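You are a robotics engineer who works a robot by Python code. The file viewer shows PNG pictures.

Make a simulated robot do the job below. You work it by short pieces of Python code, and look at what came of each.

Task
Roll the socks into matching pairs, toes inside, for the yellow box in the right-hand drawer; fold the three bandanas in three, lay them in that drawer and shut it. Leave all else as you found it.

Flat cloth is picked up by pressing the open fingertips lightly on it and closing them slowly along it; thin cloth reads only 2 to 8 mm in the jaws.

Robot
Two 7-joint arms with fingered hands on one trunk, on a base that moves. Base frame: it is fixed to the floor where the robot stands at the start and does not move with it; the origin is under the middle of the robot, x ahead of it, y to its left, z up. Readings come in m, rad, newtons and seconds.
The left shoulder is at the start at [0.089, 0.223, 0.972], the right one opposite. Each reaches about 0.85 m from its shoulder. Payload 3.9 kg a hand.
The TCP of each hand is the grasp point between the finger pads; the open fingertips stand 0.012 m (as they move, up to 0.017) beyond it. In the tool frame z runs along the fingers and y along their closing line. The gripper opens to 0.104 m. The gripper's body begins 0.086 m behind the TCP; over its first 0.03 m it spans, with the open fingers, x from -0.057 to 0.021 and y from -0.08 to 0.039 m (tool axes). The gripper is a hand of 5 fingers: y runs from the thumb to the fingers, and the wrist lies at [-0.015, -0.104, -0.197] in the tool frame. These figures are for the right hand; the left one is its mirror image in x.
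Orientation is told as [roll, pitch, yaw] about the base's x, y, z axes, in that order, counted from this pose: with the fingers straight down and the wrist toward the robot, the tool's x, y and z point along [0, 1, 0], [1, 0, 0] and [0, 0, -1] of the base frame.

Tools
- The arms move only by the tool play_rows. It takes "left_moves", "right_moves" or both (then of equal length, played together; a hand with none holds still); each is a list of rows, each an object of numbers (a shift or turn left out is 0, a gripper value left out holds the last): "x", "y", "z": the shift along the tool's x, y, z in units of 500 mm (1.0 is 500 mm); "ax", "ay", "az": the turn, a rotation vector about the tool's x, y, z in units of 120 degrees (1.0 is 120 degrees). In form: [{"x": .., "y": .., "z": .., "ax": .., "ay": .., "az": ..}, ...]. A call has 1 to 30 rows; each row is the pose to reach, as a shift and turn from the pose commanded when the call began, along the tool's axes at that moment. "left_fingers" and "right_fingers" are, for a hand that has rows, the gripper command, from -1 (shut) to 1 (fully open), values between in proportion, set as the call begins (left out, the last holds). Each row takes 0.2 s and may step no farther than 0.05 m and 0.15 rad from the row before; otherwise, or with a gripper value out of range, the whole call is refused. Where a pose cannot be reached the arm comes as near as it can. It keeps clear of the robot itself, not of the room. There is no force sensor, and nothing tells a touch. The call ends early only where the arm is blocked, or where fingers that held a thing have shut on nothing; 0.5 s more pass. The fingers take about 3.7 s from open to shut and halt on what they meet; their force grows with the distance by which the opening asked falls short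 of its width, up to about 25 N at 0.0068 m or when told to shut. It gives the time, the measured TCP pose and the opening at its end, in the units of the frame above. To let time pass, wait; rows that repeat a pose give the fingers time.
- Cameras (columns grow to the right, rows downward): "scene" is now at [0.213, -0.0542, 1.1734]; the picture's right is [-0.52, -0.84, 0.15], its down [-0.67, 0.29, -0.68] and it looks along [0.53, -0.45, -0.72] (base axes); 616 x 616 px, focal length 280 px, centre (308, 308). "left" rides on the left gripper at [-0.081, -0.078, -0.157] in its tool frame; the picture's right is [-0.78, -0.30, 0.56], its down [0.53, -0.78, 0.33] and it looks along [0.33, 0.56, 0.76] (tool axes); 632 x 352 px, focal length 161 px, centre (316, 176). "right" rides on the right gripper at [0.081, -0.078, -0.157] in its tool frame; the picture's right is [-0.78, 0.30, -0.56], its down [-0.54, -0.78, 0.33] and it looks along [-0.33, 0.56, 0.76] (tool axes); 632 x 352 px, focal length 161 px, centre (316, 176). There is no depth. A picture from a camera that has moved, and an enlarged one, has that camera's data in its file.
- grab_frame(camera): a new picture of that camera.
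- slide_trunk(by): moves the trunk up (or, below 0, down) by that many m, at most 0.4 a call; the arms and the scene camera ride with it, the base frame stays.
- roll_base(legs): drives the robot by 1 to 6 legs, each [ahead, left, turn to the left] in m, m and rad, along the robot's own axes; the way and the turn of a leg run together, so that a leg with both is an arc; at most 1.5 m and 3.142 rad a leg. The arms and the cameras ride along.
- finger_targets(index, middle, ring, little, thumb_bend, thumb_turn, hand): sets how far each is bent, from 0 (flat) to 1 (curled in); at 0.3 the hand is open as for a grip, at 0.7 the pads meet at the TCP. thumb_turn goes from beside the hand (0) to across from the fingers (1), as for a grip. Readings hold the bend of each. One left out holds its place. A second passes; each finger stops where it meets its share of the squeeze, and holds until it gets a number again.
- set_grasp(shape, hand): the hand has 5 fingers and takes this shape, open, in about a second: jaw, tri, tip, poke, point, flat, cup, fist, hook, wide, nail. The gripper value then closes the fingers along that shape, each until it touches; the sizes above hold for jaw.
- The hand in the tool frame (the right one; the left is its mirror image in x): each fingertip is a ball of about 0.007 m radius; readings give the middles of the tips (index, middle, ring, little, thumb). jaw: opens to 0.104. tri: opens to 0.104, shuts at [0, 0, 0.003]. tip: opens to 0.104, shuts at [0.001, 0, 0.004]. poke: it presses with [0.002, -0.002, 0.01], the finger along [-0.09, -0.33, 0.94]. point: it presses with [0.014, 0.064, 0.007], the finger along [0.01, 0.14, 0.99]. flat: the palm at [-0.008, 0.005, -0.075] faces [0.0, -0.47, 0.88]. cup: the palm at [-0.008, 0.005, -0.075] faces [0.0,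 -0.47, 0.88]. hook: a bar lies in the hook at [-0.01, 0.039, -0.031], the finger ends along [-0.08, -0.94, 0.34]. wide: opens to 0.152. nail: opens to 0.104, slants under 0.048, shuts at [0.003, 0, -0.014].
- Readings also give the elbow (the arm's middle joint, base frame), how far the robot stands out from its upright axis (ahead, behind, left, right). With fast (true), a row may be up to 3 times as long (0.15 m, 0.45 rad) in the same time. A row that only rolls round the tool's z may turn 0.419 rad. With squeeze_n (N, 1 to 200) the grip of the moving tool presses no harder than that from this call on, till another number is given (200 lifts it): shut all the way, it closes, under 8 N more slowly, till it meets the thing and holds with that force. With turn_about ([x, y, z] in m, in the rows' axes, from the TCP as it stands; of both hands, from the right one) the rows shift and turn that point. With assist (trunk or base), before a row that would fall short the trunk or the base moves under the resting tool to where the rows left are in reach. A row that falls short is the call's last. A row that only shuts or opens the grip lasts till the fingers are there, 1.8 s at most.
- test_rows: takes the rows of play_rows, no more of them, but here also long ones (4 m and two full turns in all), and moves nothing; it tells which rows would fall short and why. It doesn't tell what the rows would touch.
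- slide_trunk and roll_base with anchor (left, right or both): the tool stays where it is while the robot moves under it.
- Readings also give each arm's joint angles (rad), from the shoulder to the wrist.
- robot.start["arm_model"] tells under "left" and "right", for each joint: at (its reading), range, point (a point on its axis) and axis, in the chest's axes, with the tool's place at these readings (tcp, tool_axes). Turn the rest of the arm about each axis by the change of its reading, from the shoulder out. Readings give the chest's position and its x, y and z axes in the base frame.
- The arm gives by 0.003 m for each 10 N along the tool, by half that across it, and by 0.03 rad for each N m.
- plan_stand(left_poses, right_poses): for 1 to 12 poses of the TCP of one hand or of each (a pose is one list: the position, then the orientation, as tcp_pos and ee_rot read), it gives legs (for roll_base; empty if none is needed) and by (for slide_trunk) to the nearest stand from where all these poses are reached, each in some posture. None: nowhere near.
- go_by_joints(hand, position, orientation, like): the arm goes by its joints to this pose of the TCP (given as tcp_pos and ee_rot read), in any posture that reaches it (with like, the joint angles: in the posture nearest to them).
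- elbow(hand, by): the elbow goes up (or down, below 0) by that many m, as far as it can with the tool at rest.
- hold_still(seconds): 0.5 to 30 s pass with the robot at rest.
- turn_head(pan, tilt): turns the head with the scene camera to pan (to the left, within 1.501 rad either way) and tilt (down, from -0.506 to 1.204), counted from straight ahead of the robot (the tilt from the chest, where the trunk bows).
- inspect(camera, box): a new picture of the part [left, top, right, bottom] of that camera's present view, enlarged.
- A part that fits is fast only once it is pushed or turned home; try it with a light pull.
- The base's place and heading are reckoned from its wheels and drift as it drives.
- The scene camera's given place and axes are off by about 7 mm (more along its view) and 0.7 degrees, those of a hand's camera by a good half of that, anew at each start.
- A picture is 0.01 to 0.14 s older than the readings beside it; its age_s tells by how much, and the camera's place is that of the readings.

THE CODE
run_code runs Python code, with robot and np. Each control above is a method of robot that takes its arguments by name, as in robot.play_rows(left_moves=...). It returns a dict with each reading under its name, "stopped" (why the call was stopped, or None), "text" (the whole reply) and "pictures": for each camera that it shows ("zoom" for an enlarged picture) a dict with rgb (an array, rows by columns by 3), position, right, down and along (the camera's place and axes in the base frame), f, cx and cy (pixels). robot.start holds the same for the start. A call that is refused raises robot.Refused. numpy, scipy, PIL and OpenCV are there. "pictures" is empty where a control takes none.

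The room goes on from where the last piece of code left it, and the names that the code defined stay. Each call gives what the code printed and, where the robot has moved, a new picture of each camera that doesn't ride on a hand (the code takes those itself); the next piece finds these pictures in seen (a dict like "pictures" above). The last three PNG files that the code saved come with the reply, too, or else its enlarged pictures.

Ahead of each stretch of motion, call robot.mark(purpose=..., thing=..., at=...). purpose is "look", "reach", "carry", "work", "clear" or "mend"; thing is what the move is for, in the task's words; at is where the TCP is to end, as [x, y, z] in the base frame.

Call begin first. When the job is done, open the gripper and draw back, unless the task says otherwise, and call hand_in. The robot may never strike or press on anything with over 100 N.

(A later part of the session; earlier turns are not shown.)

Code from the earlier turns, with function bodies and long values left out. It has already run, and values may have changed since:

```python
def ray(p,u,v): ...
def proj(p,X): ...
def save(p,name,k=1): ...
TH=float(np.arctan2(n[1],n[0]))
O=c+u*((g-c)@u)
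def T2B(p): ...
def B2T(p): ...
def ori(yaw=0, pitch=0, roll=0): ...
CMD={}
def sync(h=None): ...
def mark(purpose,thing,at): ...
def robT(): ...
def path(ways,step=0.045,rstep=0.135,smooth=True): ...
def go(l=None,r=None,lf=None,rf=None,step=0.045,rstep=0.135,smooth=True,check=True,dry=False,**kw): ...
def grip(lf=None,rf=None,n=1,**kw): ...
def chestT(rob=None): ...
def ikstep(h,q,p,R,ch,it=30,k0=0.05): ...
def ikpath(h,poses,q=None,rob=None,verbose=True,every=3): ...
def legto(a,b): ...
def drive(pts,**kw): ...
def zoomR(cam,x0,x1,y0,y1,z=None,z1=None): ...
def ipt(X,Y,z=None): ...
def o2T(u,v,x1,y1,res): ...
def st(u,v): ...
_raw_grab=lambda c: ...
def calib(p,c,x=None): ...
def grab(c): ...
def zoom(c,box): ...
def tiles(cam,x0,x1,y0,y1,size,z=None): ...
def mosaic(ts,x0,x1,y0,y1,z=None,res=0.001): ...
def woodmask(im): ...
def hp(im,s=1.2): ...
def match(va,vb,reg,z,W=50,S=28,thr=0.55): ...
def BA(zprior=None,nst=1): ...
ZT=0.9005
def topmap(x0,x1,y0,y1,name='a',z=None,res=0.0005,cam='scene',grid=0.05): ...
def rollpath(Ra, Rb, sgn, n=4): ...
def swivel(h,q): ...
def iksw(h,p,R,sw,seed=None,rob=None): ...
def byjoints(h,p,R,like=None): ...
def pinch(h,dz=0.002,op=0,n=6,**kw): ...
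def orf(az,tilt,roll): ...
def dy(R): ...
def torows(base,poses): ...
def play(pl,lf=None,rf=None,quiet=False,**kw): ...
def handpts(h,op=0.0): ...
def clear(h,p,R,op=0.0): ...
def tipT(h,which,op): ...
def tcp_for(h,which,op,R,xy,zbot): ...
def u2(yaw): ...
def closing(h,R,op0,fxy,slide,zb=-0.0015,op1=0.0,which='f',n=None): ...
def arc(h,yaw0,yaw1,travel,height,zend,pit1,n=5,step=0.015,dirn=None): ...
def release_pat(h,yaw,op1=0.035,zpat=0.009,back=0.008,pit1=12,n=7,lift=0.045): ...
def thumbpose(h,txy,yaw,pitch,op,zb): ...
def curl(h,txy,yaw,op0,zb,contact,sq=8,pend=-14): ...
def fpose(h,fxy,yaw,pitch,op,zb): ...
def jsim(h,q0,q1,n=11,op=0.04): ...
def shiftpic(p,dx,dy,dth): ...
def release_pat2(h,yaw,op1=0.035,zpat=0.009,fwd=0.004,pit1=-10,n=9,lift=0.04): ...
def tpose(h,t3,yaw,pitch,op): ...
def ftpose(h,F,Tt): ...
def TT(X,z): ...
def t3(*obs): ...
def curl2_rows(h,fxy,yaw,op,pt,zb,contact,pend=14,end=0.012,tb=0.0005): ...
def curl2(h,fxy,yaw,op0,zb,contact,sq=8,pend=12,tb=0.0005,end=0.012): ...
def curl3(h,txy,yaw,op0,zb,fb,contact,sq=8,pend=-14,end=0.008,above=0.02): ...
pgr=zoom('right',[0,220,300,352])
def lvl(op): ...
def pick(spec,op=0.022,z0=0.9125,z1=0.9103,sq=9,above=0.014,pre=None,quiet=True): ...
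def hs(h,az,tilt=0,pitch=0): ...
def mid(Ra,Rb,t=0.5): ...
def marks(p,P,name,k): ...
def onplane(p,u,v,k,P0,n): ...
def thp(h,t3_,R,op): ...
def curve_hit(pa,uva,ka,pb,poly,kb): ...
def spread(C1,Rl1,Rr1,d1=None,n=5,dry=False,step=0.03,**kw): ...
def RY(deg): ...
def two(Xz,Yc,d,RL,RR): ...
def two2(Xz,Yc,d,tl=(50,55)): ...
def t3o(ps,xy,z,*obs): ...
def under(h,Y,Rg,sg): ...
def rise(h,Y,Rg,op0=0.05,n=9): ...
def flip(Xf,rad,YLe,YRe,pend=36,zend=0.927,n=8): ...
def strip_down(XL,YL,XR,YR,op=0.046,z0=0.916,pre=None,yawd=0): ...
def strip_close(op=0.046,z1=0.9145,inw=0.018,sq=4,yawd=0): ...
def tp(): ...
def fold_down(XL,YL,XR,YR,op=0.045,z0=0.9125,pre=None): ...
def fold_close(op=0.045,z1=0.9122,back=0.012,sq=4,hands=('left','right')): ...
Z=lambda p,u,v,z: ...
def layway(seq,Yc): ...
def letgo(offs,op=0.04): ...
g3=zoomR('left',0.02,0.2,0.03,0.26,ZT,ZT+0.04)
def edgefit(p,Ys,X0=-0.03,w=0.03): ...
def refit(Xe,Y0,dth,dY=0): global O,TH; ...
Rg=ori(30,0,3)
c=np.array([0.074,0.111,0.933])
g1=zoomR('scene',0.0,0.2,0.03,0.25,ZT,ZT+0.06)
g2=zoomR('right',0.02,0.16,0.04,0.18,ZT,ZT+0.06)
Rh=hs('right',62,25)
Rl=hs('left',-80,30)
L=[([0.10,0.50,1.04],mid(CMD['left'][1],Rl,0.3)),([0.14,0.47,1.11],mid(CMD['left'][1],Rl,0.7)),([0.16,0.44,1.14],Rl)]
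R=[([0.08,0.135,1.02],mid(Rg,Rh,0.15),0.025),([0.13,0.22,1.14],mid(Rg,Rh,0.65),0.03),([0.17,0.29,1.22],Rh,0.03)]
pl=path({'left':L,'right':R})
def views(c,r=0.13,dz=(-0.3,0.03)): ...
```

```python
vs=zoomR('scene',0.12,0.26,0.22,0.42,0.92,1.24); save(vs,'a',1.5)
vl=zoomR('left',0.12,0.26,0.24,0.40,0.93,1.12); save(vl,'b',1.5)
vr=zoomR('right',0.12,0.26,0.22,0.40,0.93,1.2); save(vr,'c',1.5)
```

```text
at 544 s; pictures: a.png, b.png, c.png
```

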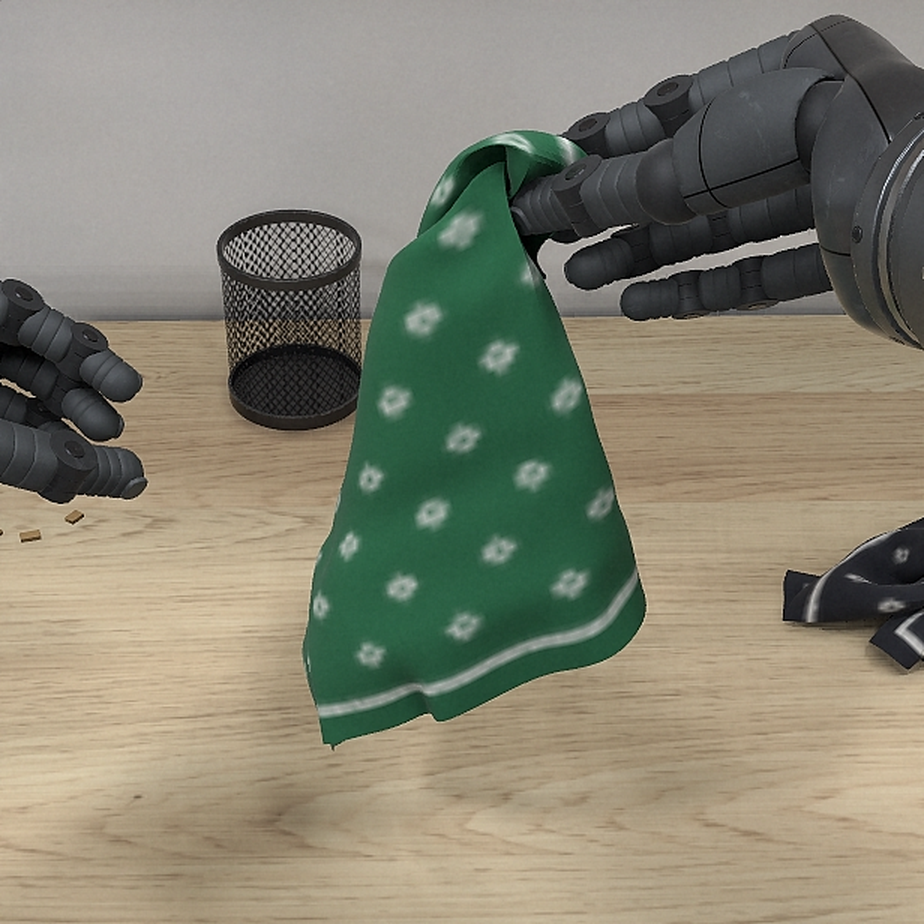

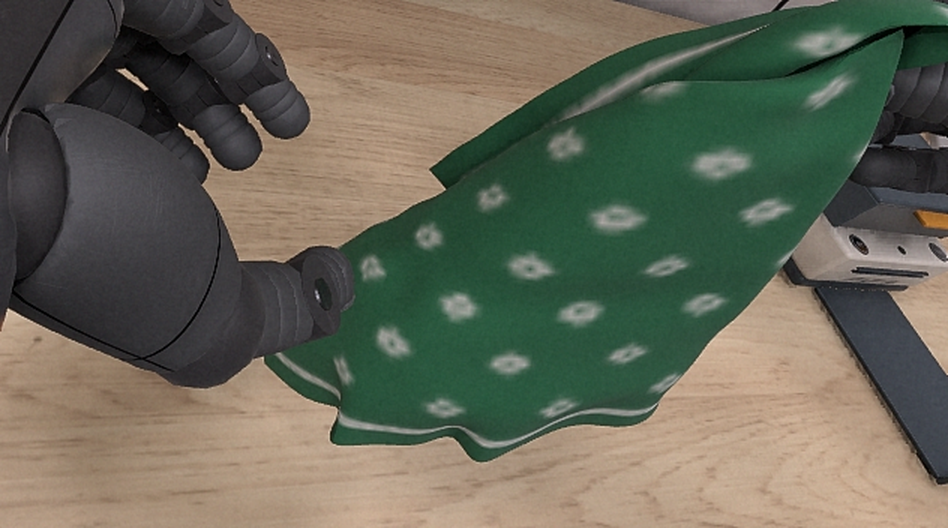

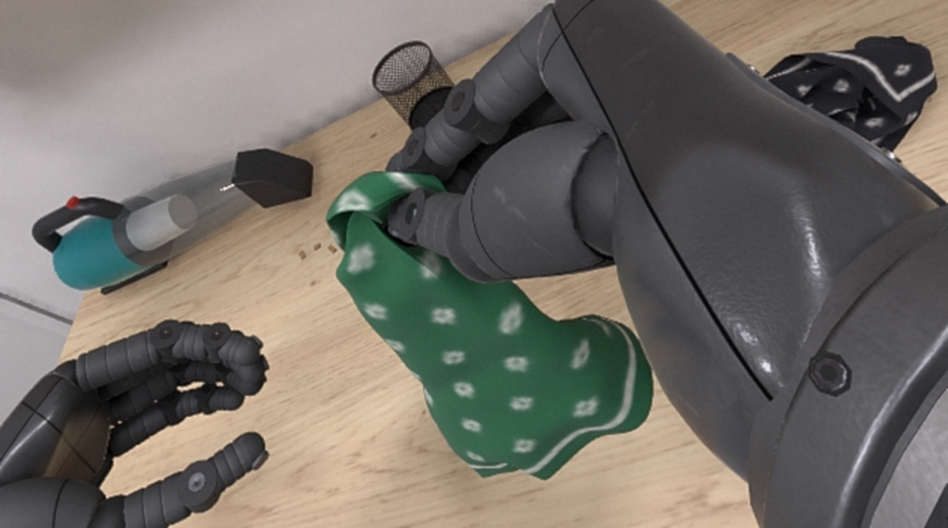

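```python
def rayT(p,u,v,k=1.5):
    o,d=ray(p,u/k,v/k); o2=B2T(o); d2=B2T(o+d)-o2; return o2,d2/np.linalg.norm(d2)
o,d=rayT(vl,430,170); P=CMD['right'][0]
for t in np.arange(0.26,0.42,0.02): x=o+t*d; print(x.round(3),'dist',np.linalg.norm(x-P).round(3),(proj(vs,T2B(x[None]))[0]*1.5).round(),(proj(vr,T2B(x[None]))[0]*1.5).round())
print('bottom kink',t3((vs,438,720,1.5),(vl,483,461,1.5),(vr,545,478,1.5)))
print('bottom left',t3((vs,324,742,1.5),(vl,333,442,1.5),(vr,482,476,1.5)))
for nm,a,b in[('dot',(423,319),(721,164)),('dot',(395,401),(617,218)),('dot',(371,477),(530,267)),('dot',(349,546),(457,306)),('dotR',(499,357),(765,212))]: print(nm,t3((vs,*a,1.5),(vl,*b,1.5)))
for az in(100,120,140):
    pl=path({'right':[([0.15,0.28,1.27],hs('right',az,30))]}); ikpath('right',pl['right'],every=30)
```

```text
[0.19  0.366 1.117] dist 0.13 [318. 432.] [382. 310.]
[0.199 0.355 1.104] dist 0.136 [351. 447.] [411. 295.]
[0.209 0.343 1.091] dist 0.145 [383. 460.] [438. 281.]
[0.219 0.331 1.078] dist 0.155 [413. 473.] [463. 268.]
[0.228 0.319 1.065] dist 0.168 [441. 485.] [485. 256.]
[0.238 0.308 1.052] dist 0.182 [469. 497.] [507. 245.]
[0.248 0.296 1.039] dist 0.197 [494. 508.] [527. 235.]
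[0.257 0.284 1.026] dist 0.213 [519. 519.] [545. 226.]
bottom kink (array([0.1142, 0.3222, 1.045 ]), array([0.0019, 0.0009, 0.0014]))
bottom left (array([0.13  , 0.3662, 1.0177]), array([0.0008, 0.0006, 0.0013]))
dot (array([0.1515, 0.3299, 1.1855]), array([0.0005, 0.0005]))
dot (array([0.1515, 0.3388, 1.1554]), array([0.0004, 0.0004]))
dot (array([0.1507, 0.3472, 1.1254]), array([0.0001, 0.0001]))
dot (array([0.1504, 0.3553, 1.0963]), array([0.0002, 0.0002]))
dotR (array([0.1443, 0.3059, 1.1761]), array([0.0006, 0.0006]))
0 [0.166 0.288 1.23 ] [ 1.12  0.66 -0.78  1.94  0.78 -1.07  1.81] err 0.000 0.000 elbow [-0.14 -0.06  1.14] d 0.39
4 [0.15 0.28 1.27] [ 1.29  0.66 -0.76  1.57  1.63 -1.07  0.95] err 0.000 0.000 elbow [-0.12 -0.06  1.19] d 0.47
0 [0.168 0.289 1.226] [ 1.11  0.65 -0.78  1.94  0.76 -1.06  1.82] err 0.000 0.000 elbow [-0.14 -0.06  1.14] d 0.39
7 [0.15 0.28 1.27] [ 1.36  0.5  -0.72  1.19  1.91 -1.34  0.47] err 0.000 0.000 elbow [-0.09 -0.02  1.2 ] d 0.54
0 [0.168 0.289 1.225] [ 1.1   0.65 -0.78  1.94  0.75 -1.06  1.82] err 0.000 0.000 elbow [-0.14 -0.06  1.14] d 0.39
10 [0.15 0.28 1.27] [ 1.55  0.28 -0.8   0.63  2.08 -1.7   0.04] err 0.000 0.000 elbow [-0.06  0.05  1.25] d 0.61
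at 544 s; pictures: none, as the robot has not moved
```

```python
mark('work','green bandana',[0.155,0.275,1.26])
go(r=[([0.155,0.275,1.26],hs('right',117,25))],rstep=0.09)
robot.hold_still(seconds=1.0)
vs=zoomR('scene',0.08,0.24,0.22,0.42,0.95,1.28); save(vs,'a',1.5)
vl=zoomR('left',0.10,0.22,0.27,0.40,1.03,1.2); save(vl,'b',1.5)
vr=zoomR('right',0.08,0.24,0.22,0.40,0.95,1.24); save(vr,'c',1.5)
```

```text
right T [0.1531 0.274  1.2597] err [-1.9 -1.  -0.3] ang 0.007 open 0.0 q [1.272, 0.517, -0.654, 1.255, 1.901, -1.285, 0.517]
t 546.3 stopped None
at 548 s; pictures: scene, a.png, b.png, c.png
```

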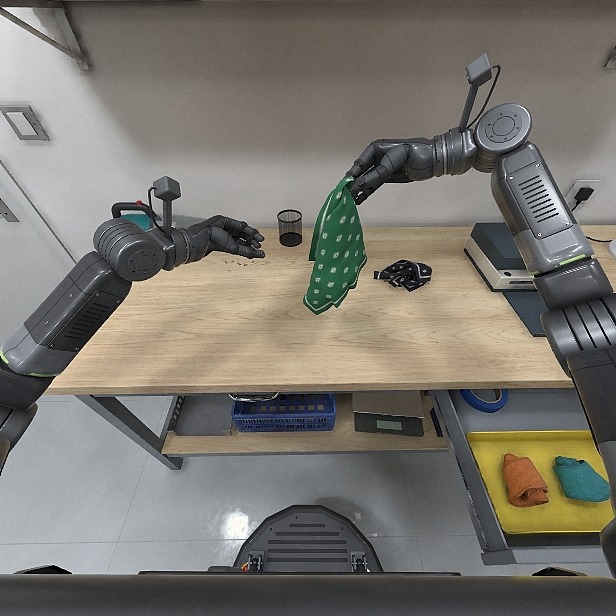

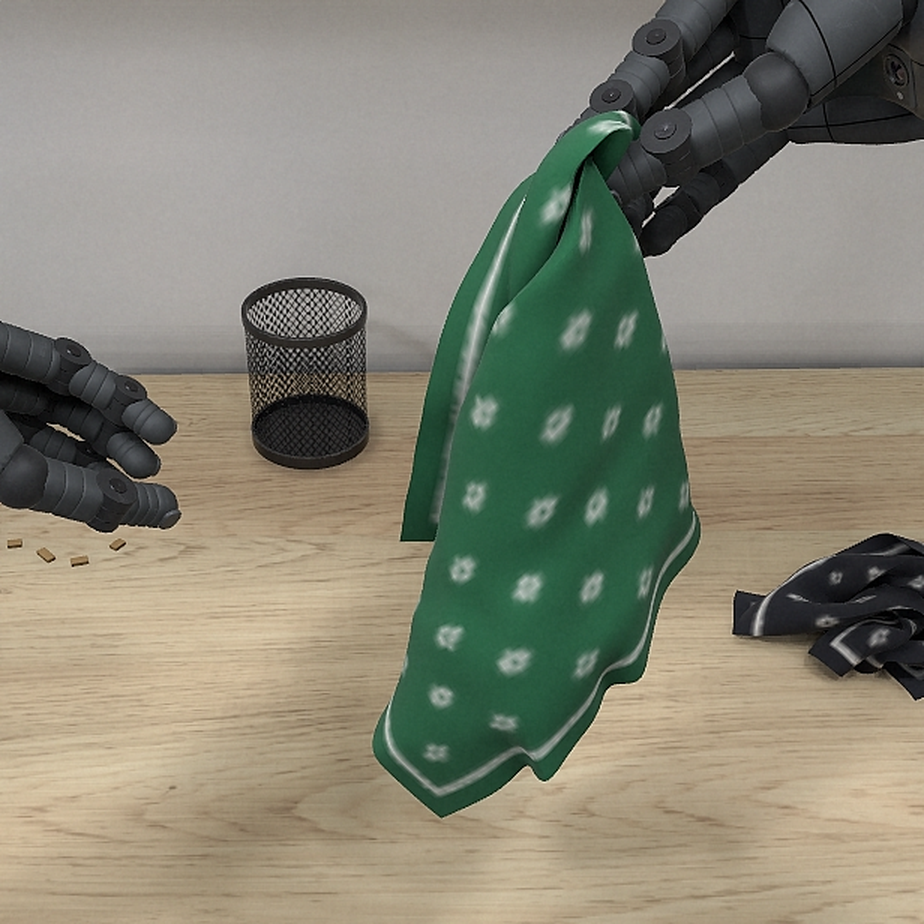

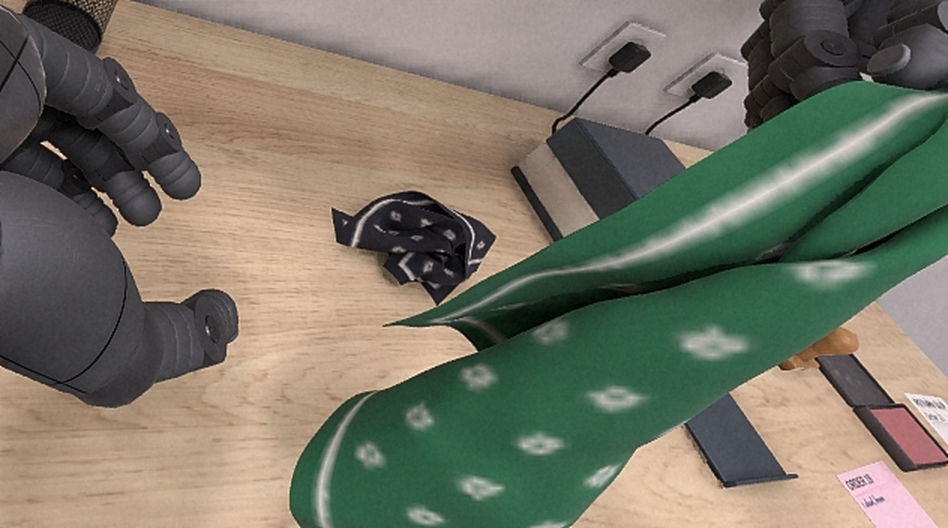

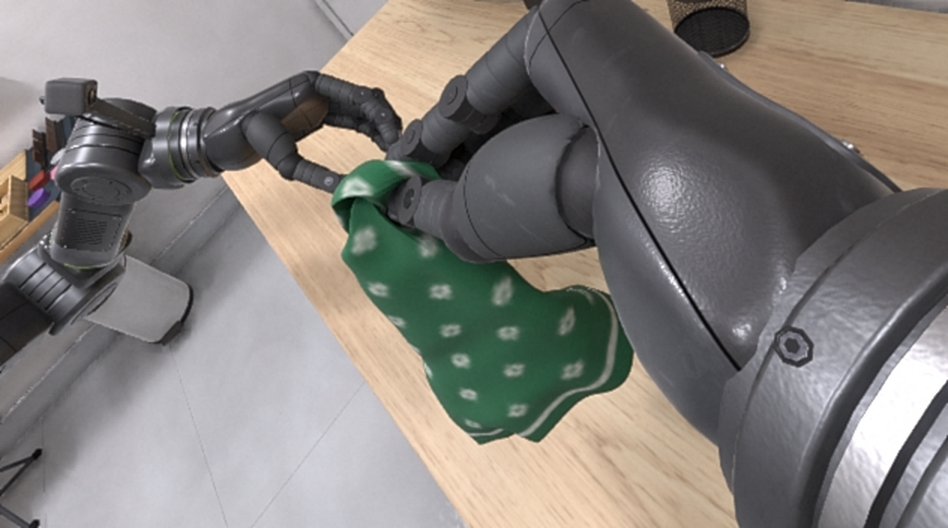

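```python
B,e=t3((vs,401,541,1.5),(vl,384,324,1.5)); print('B',B,e)
z1=zoomR('scene',B[0]-0.03,B[0]+0.03,B[1]-0.04,B[1]+0.02,B[2]-0.02,B[2]+0.06); save(z1,'a',1.5)
z2=zoomR('left',B[0]-0.04,B[0]+0.02,B[1]-0.04,B[1]+0.02,B[2]-0.02,B[2]+0.06); save(z2,'b',1.5)
```

```text
B [0.1501 0.3367 1.1113] [0.0008 0.0008]
at 548 s; pictures: a.png, b.png
```

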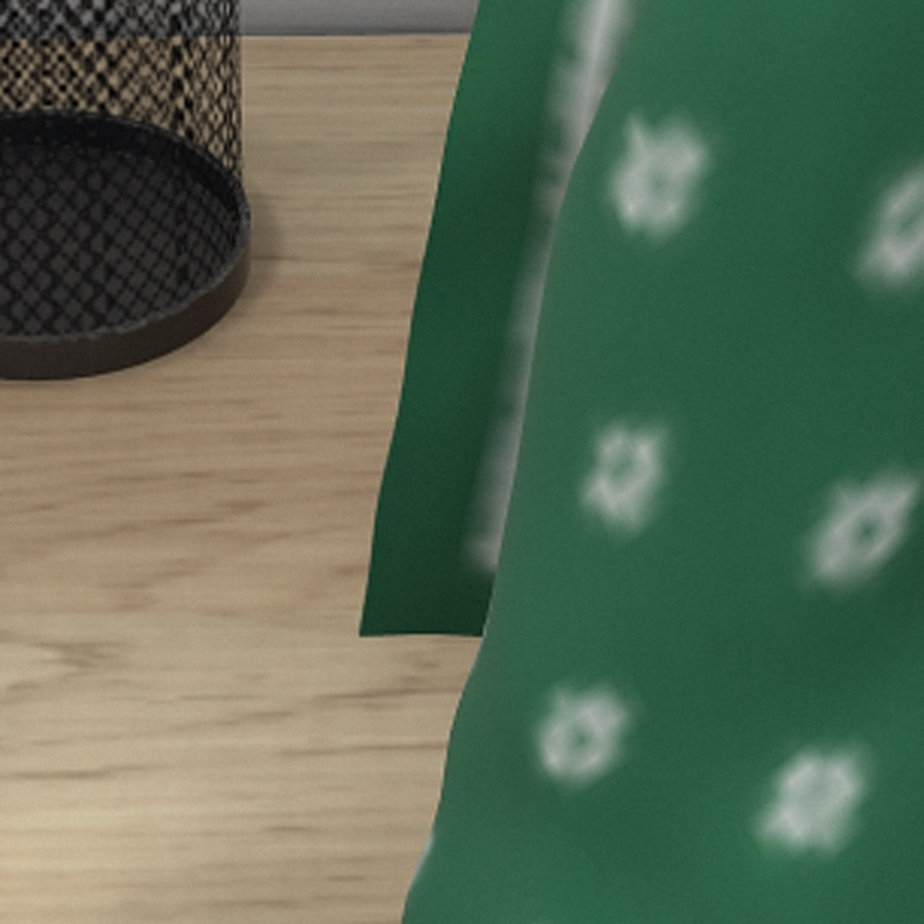

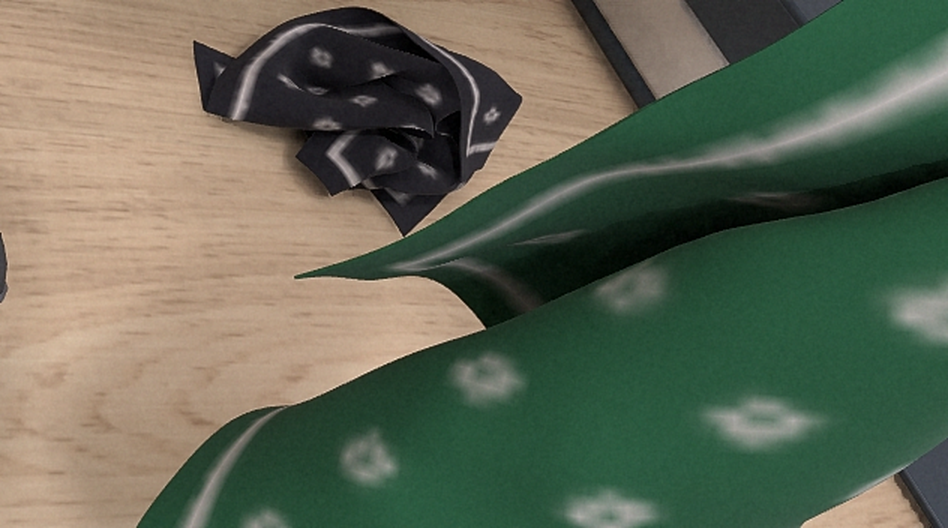

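```python
B,_=t3((z1,360,635,1.5),(z2,294,277,1.5)); Wc,_=t3((z1,485,555,1.5),(z2,385,268,1.5)); print(B,Wc,Wc-B)
E1=[(294,277),(400,237),(520,175),(640,110),(840,0)]
for uv in((378,500),(410,350),(440,170)): print('E1',curve_hit(z1,uv,1.5,z2,E1,1.5))
print('E2',curve_hit(z1,(480,635),1.5,z2,[(294,277),(370,280),(420,275),(460,295)],1.5))
print('dots',t3((z1,655,180,1.5),(z2,760,421,1.5)),t3((z1,625,472,1.5),(z2,487,378,1.5)),t3((z1,580,735,1.5),(z2,368,460,1.5)))
print('dots alt',t3((z1,655,180,1.5),(z2,630,287,1.5)),t3((z1,625,472,1.5),(z2,630,287,1.5)))
print('C',Z(vs,442,817,1.0), B2T(np.array(z2['position'])))
```

```text
[0.1498 0.3372 1.111 ] [0.1477 0.3237 1.1223] [-0.0021 -0.0135  0.0113]
E1 (array([0.147 , 0.3354, 1.1307]), np.float64(0.8))
E1 (array([0.1458, 0.3321, 1.1508]), np.float64(0.4))
E1 (array([0.1451, 0.3292, 1.1731]), np.float64(0.4))
E2 (array([0.1511, 0.3238, 1.1093]), np.float64(0.3))
dots (array([0.1077, 0.3143, 1.1808]), array([0.0131, 0.0131])) (array([0.1285, 0.314 , 1.1362]), array([0.01, 0.01])) (array([0.1237, 0.3185, 1.106 ]), array([0.0096, 0.0096]))
dots alt (array([0.1318, 0.3112, 1.1684]), array([0.0104, 0.0104])) (array([0.1271, 0.309 , 1.1525]), array([0.0038, 0.0038]))
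C [0.101 0.32  1.   ] [0.0635 0.5186 1.286 ]
at 548 s; pictures: none, as the robot has not moved
```

```python
Rl=hs('left',-86,-15); c=np.array([0.156,0.3155,1.130])
L=[([0.155,0.385,1.118],mid(CMD['left'][1],Rl,0.85),0.03),(c-Rl[:,2]*0.032,Rl,0.02),(c,Rl,0.011)]
ikpath('left',path({'left':L})['left'],every=4)
mark('reach','green bandana',c)
go(l=L,lf=0.024)
z1=zoomR('scene',0.11,0.19,0.28,0.37,1.08,1.18); save(z1,'a',1.5)
z2=zoomR('left',0.11,0.19,0.28,0.37,1.09,1.17); save(z2,'b',1.5)
```

```text
0 [0.159 0.438 1.13 ] [ 0.74  0.73 -0.59  1.88  1.03 -0.77  1.35] err 0.000 0.000 elbow [-0.19  0.78  1.07] d 0.40
4 [0.155 0.386 1.118] [ 0.54  0.55 -0.61  1.73  1.6  -0.26  0.85] err 0.000 0.000 elbow [-0.21  0.74  1.01] d 0.44
8 [0.155 0.326 1.127] [ 0.54  0.36 -0.63  1.66  1.64 -0.19  0.74] err 0.000 0.000 elbow [-0.2   0.68  0.98] d 0.45
9 [0.156 0.316 1.13 ] [ 0.57  0.36 -0.67  1.66  1.57 -0.16  0.83] err 0.000 0.000 elbow [-0.19  0.68  0.99] d 0.46
left T [0.1547 0.3138 1.1301] err [-1.3 -1.7  0.1] ang 0.003 open 0.0244 q [0.572, 0.374, -0.684, 1.665, 1.559, -0.145, 0.85]
t 551.1 stopped None
at 552 s; pictures: scene, a.png, b.png
```

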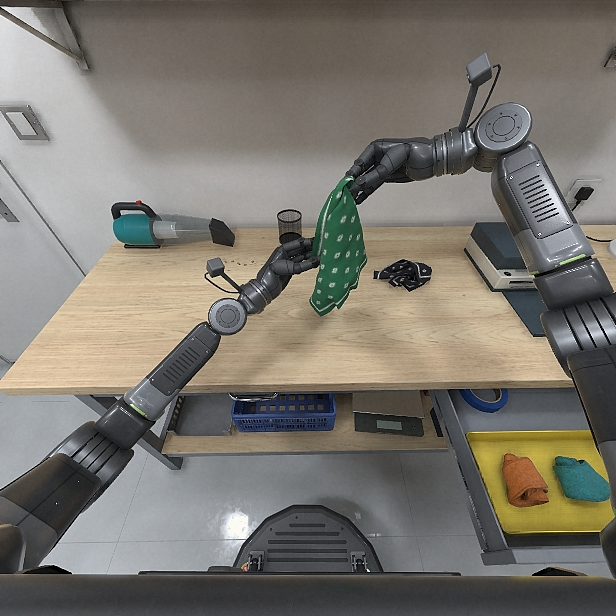

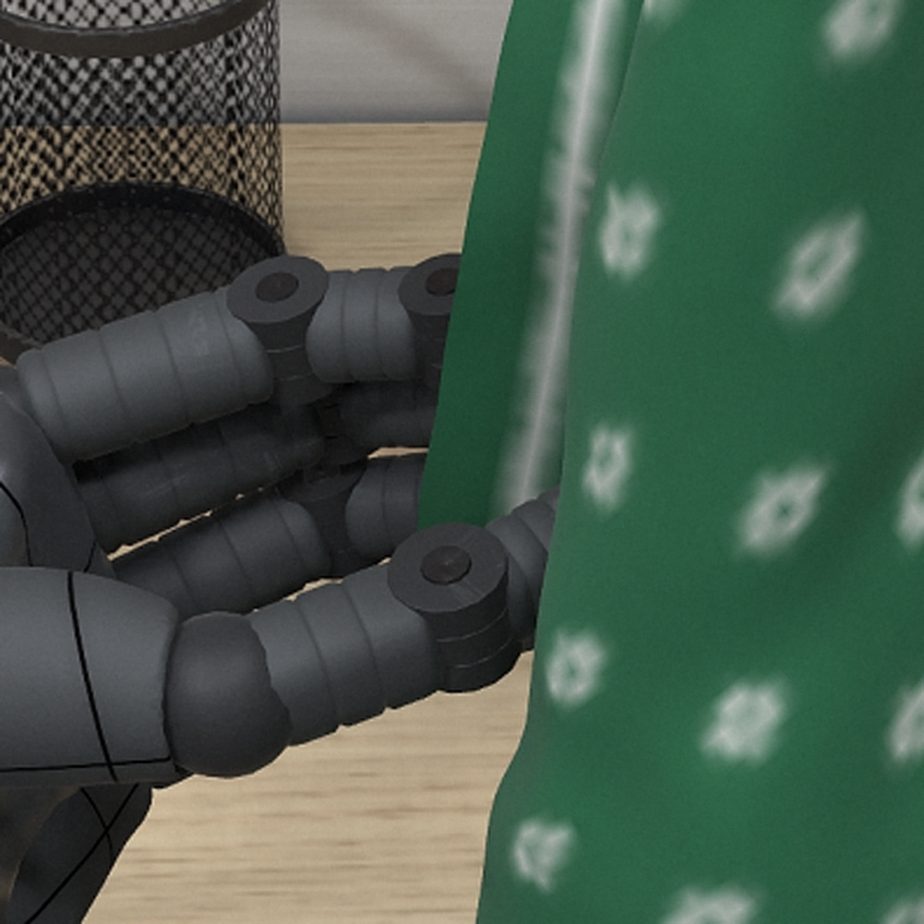

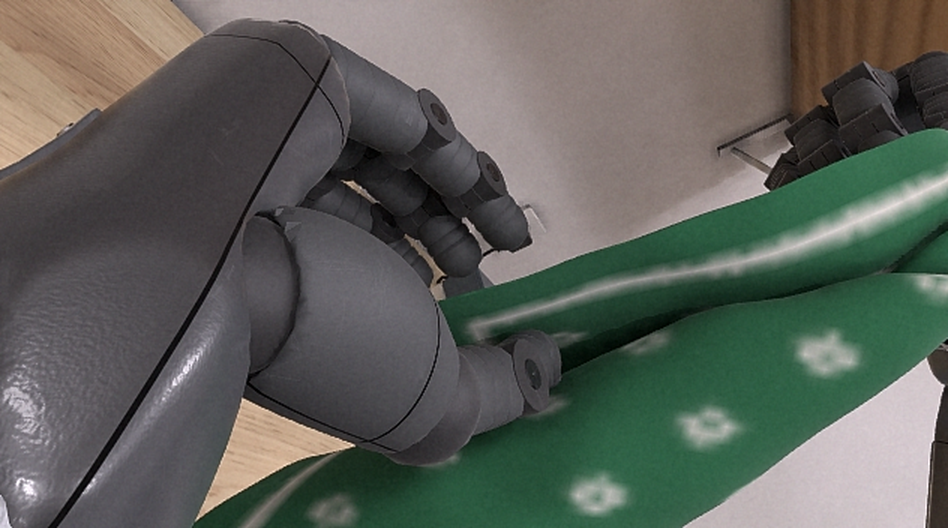

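```python
p0,R0=CMD['left']
play({'left':[(p0+[-0.003,0,0],R0),(p0+[-0.005,0,0],R0),(p0+[-0.006,0,0],R0),(p0+[-0.006,0,0],R0),(p0+[-0.006,0,0],R0),(p0+[-0.006,0,0],R0)]},lf=0,squeeze_n=4,quiet=True)
mark('work','green bandana',[0.18,0.41,1.275])
go(l=[([0.165,0.385,1.215],hs('left',-80,12),0.022)],r=[([0.16,0.265,1.20],hs('right',85,25),0.022)])
z1=zoomR('scene',0.11,0.22,0.22,0.44,0.98,1.26); save(z1,'a',1.5)
z2=grab('left'); save(z2,'b',1.5)
```

```text
left T [0.1629 0.3839 1.2154] err [-2.1 -1.1  0.4] ang 0.005 open 0.0 q [0.773, 0.452, -0.424, 1.902, 0.885, -0.925, 1.457]
right T [0.1581 0.2637 1.2011] err [-1.9 -1.3  1.1] ang 0.003 open 0.0 q [1.061, 0.771, -0.771, 1.815, 1.264, -0.822, 1.319]
t 556.3 stopped None
at 558 s; pictures: scene, a.png, b.png
```

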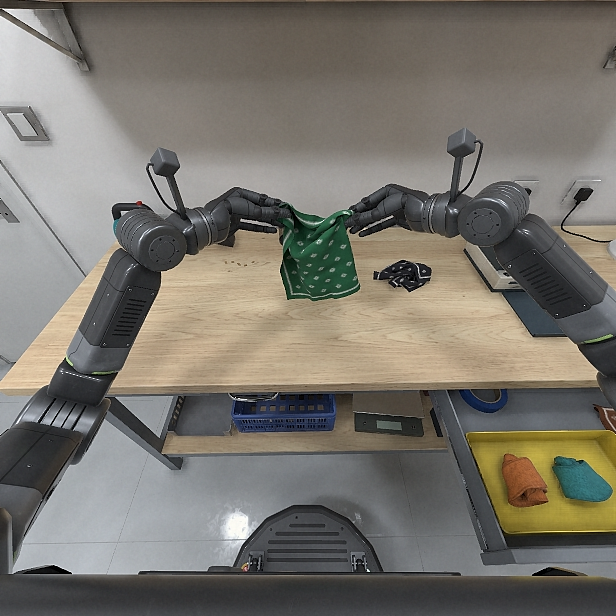

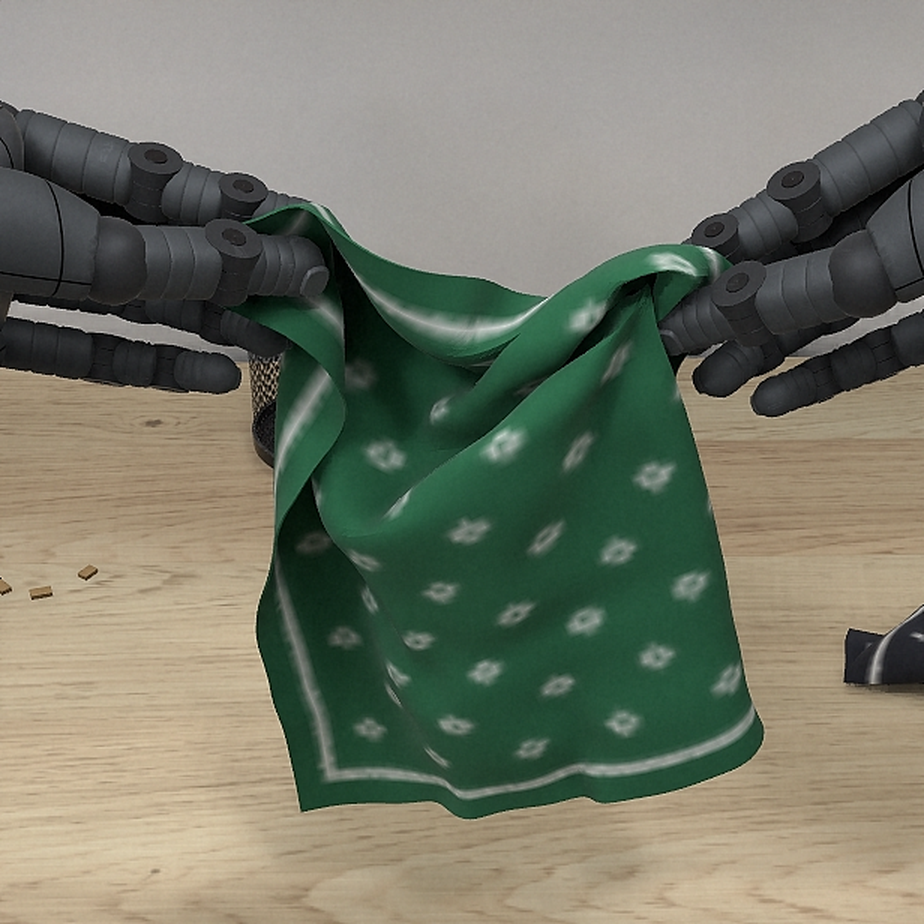

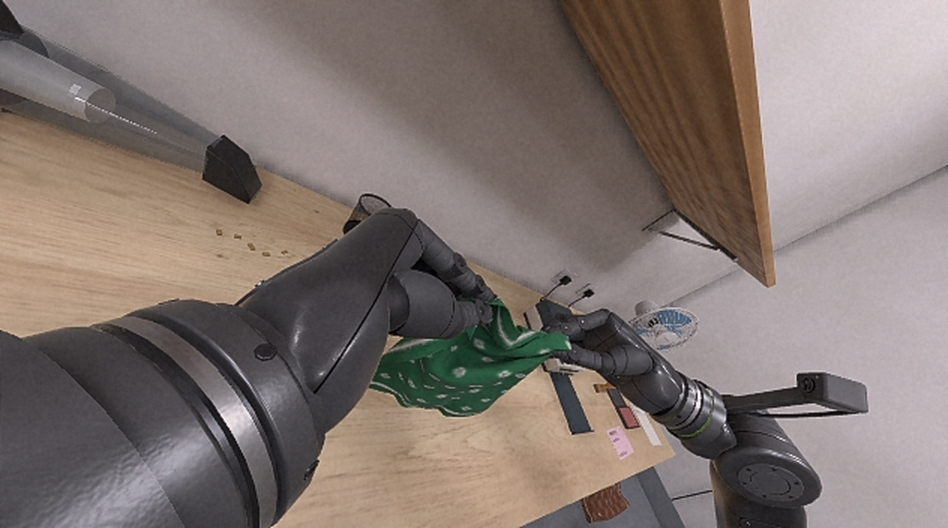

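```python
mark('work','green bandana',[0.18,0.42,1.28])
go(l=[([0.18,0.41,1.27],hs('left',-78,24),0.022)],r=[([0.17,0.30,1.15],hs('right',78,20),0.022)],quiet=True)
go(l=[([0.18,0.412,1.274],None,0.003),([0.18,0.42,1.285],hs('left',-78,28),0.02)],r=[([0.17,0.296,1.147],None,0.0015),([0.16,0.21,1.10],hs('right',70,15),0.022)],rf=0.03)
import time; time.sleep(2.0)
vs=zoomR('scene',0.12,0.26,0.28,0.50,0.93,1.3); save(vs,'a',1.5)
vr=zoomR('right',0.12,0.26,0.30,0.46,0.93,1.2); save(vr,'b',1.5)
vl=grab('left'); save(vl,'c',1.5)
```

```text
left T [0.1779 0.4182 1.2854] err [-2.1 -1.8  0.4] ang 0.004 open 0.0 q [1.14, 0.51, -0.489, 1.785, 0.979, -1.274, 1.438]
right T [0.1586 0.2085 1.1004] err [-1.4 -1.5  0.4] ang 0.006 open 0.0298 q [0.6, 0.852, -0.641, 1.922, 0.763, -0.485, 1.686]
t 562.8 stopped None
at 567 s; pictures: scene, a.png, b.png, c.png
```

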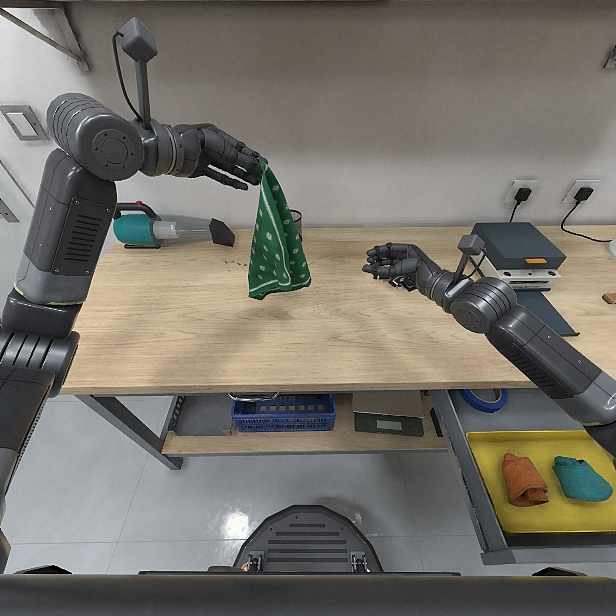

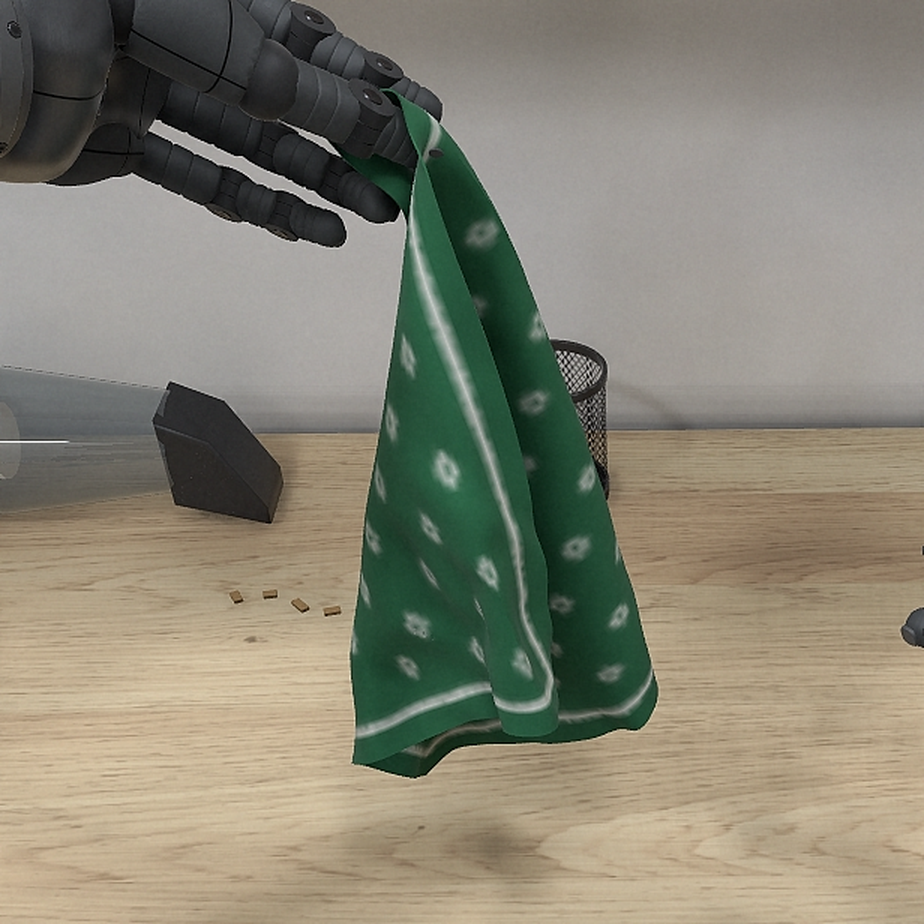

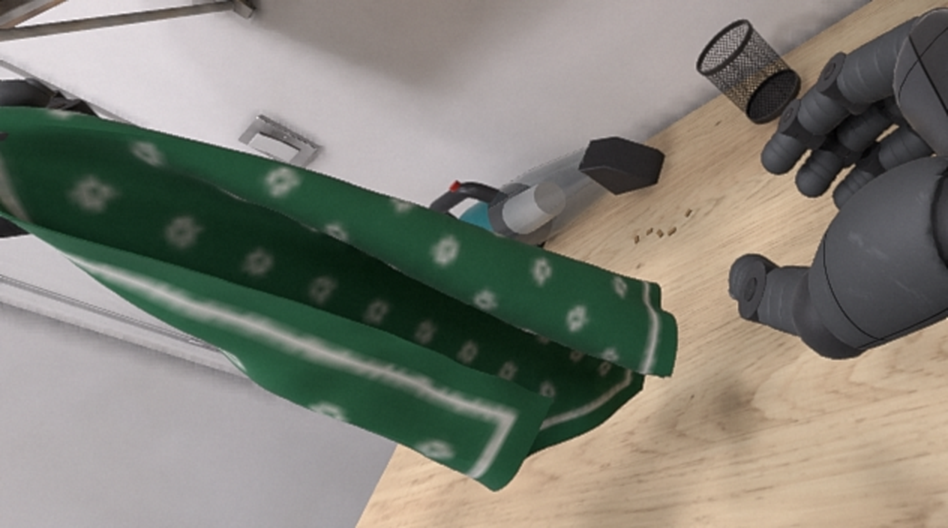

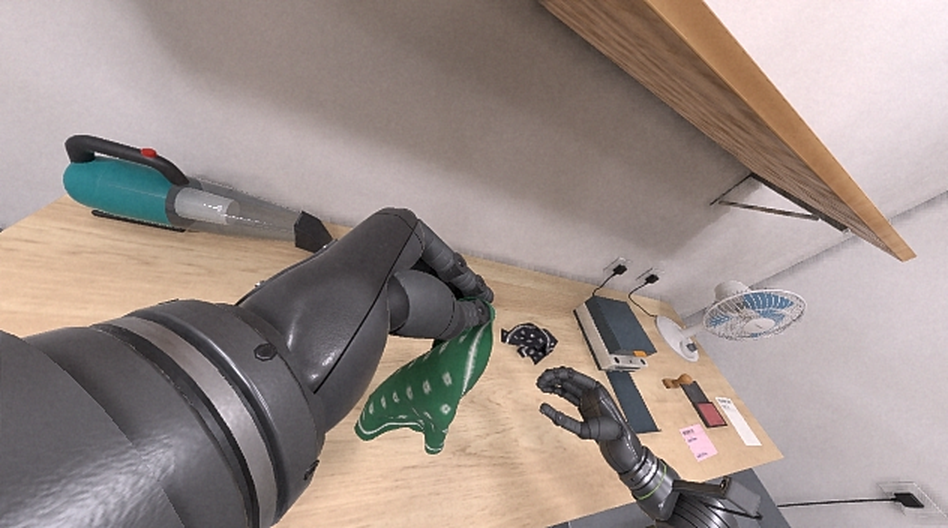

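```python
for az,tl,pos in((-85,75,[0.16,0.42,1.27]),(-100,80,[0.14,0.42,1.27]),(-110,70,[0.14,0.42,1.27])):
    pl=path({'left':[(pos,hs('left',az,tl))]}); ikpath('left',pl['left'],every=30)
z1=zoomR('scene',0.15,0.21,0.37,0.47,1.22,1.31); save(z1,'a',1.5)
z2=zoomR('left',0.15,0.21,0.39,0.45,1.24,1.30); save(z2,'b',1.5)
print('C',t3((vs,560,690,1.5),(vr,552,399,1.5)),'Cw',t3((vs,552,690,1.5),(vr,513,415,1.5)),'lobe',t3((vs,640,729,1.5),(vr,670,375,1.5)))
```

```text
0 [0.177 0.42  1.283] [ 1.22  0.52 -0.55  1.74  1.01 -1.35  1.39] err 0.000 0.000 elbow [-0.09  0.72  1.16] d 0.44
6 [0.16 0.42 1.27] [ 1.74  0.48 -1.13  1.52  1.2  -1.61  1.16] err 0.000 0.000 elbow [-0.08  0.7   1.3 ] d 0.48
0 [0.175 0.42  1.283] [ 1.21  0.52 -0.54  1.74  1.03 -1.33  1.35] err 0.000 0.000 elbow [-0.09  0.72  1.16] d 0.44
7 [0.14 0.42 1.27] [ 1.74  0.5  -1.1   1.54  1.3  -1.59  0.9 ] err 0.000 0.000 elbow [-0.08  0.71  1.3 ] d 0.48
0 [0.174 0.42  1.283] [ 1.2   0.52 -0.53  1.73  1.06 -1.31  1.31] err 0.000 0.000 elbow [-0.1   0.73  1.15] d 0.44
6 [0.14 0.42 1.27] [ 1.59  0.51 -0.9   1.49  1.38 -1.54  0.7 ] err 0.000 0.000 elbow [-0.08  0.72  1.26] d 0.49
C (array([0.1403, 0.372 , 1.0664]), array([0.001, 0.001])) Cw (array([0.1281, 0.3749, 1.0794]), array([0.0029, 0.0029])) lobe (array([0.158 , 0.3368, 1.0261]), array([0.0007, 0.0007]))
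at 567 s; pictures: a.png, b.png
```

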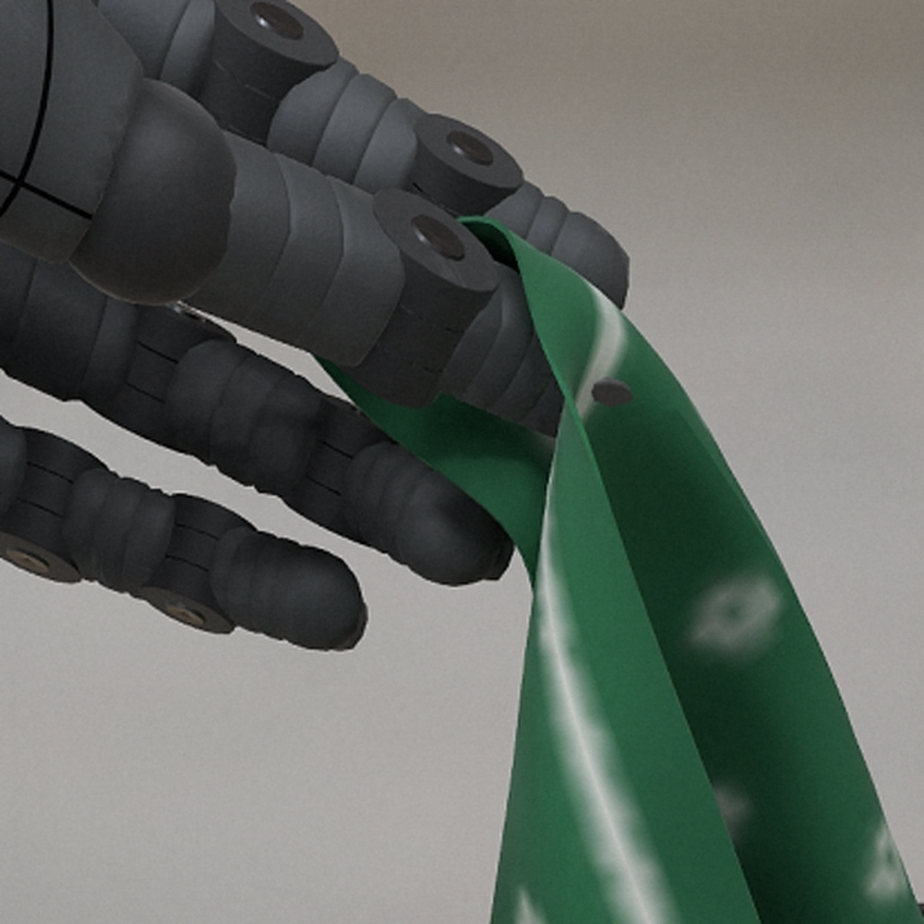

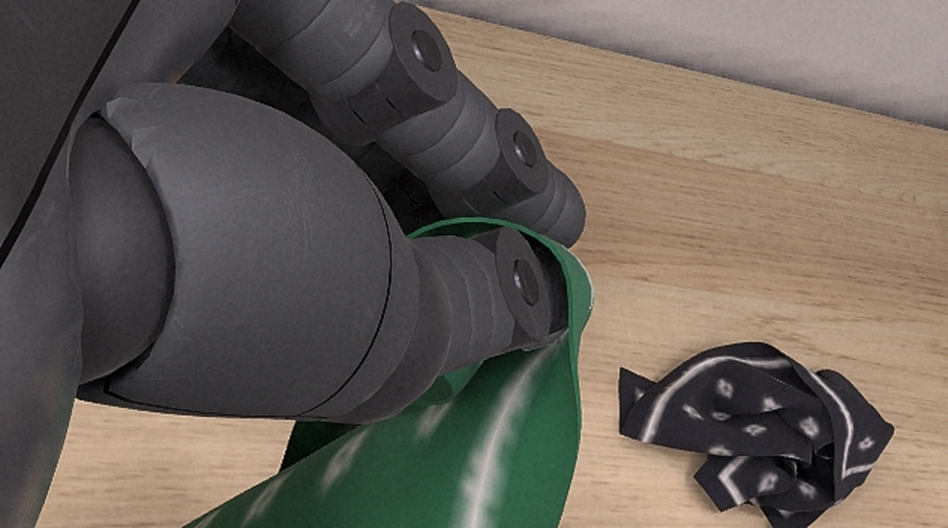

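```python
mark('work','green bandana',[0.135,0.42,1.285])
go(l=[([0.135,0.42,1.285],hs('left',-108,58),0.008)],r=[([0.125,0.24,1.07],hs('right',92,0),0.008)],rstep=0.09,rf=0.026)
time.sleep(2.5)
vs=zoomR('scene',0.06,0.2,0.28,0.50,0.93,1.3); save(vs,'a',1.5)
vr=zoomR('right',0.06,0.2,0.32,0.46,0.97,1.15); save(vr,'b',1.5)
vl=zoomR('left',0.06,0.2,0.32,0.46,0.97,1.15); save(vl,'c',1.5)
```

```text
left T [0.1333 0.4185 1.2856] err [-1.7 -1.5  0.6] ang 0.003 open 0.0 q [1.433, 0.466, -0.621, 1.518, 1.342, -1.606, 0.775]
right T [0.1233 0.2378 1.0699] err [-1.7 -2.2 -0.1] ang 0.002 open 0.0276 q [1.367, 0.949, -1.888, 1.655, 0.953, 0.511, 1.958]
t 569.6 stopped None
at 573 s; pictures: scene, a.png, b.png, c.png
```

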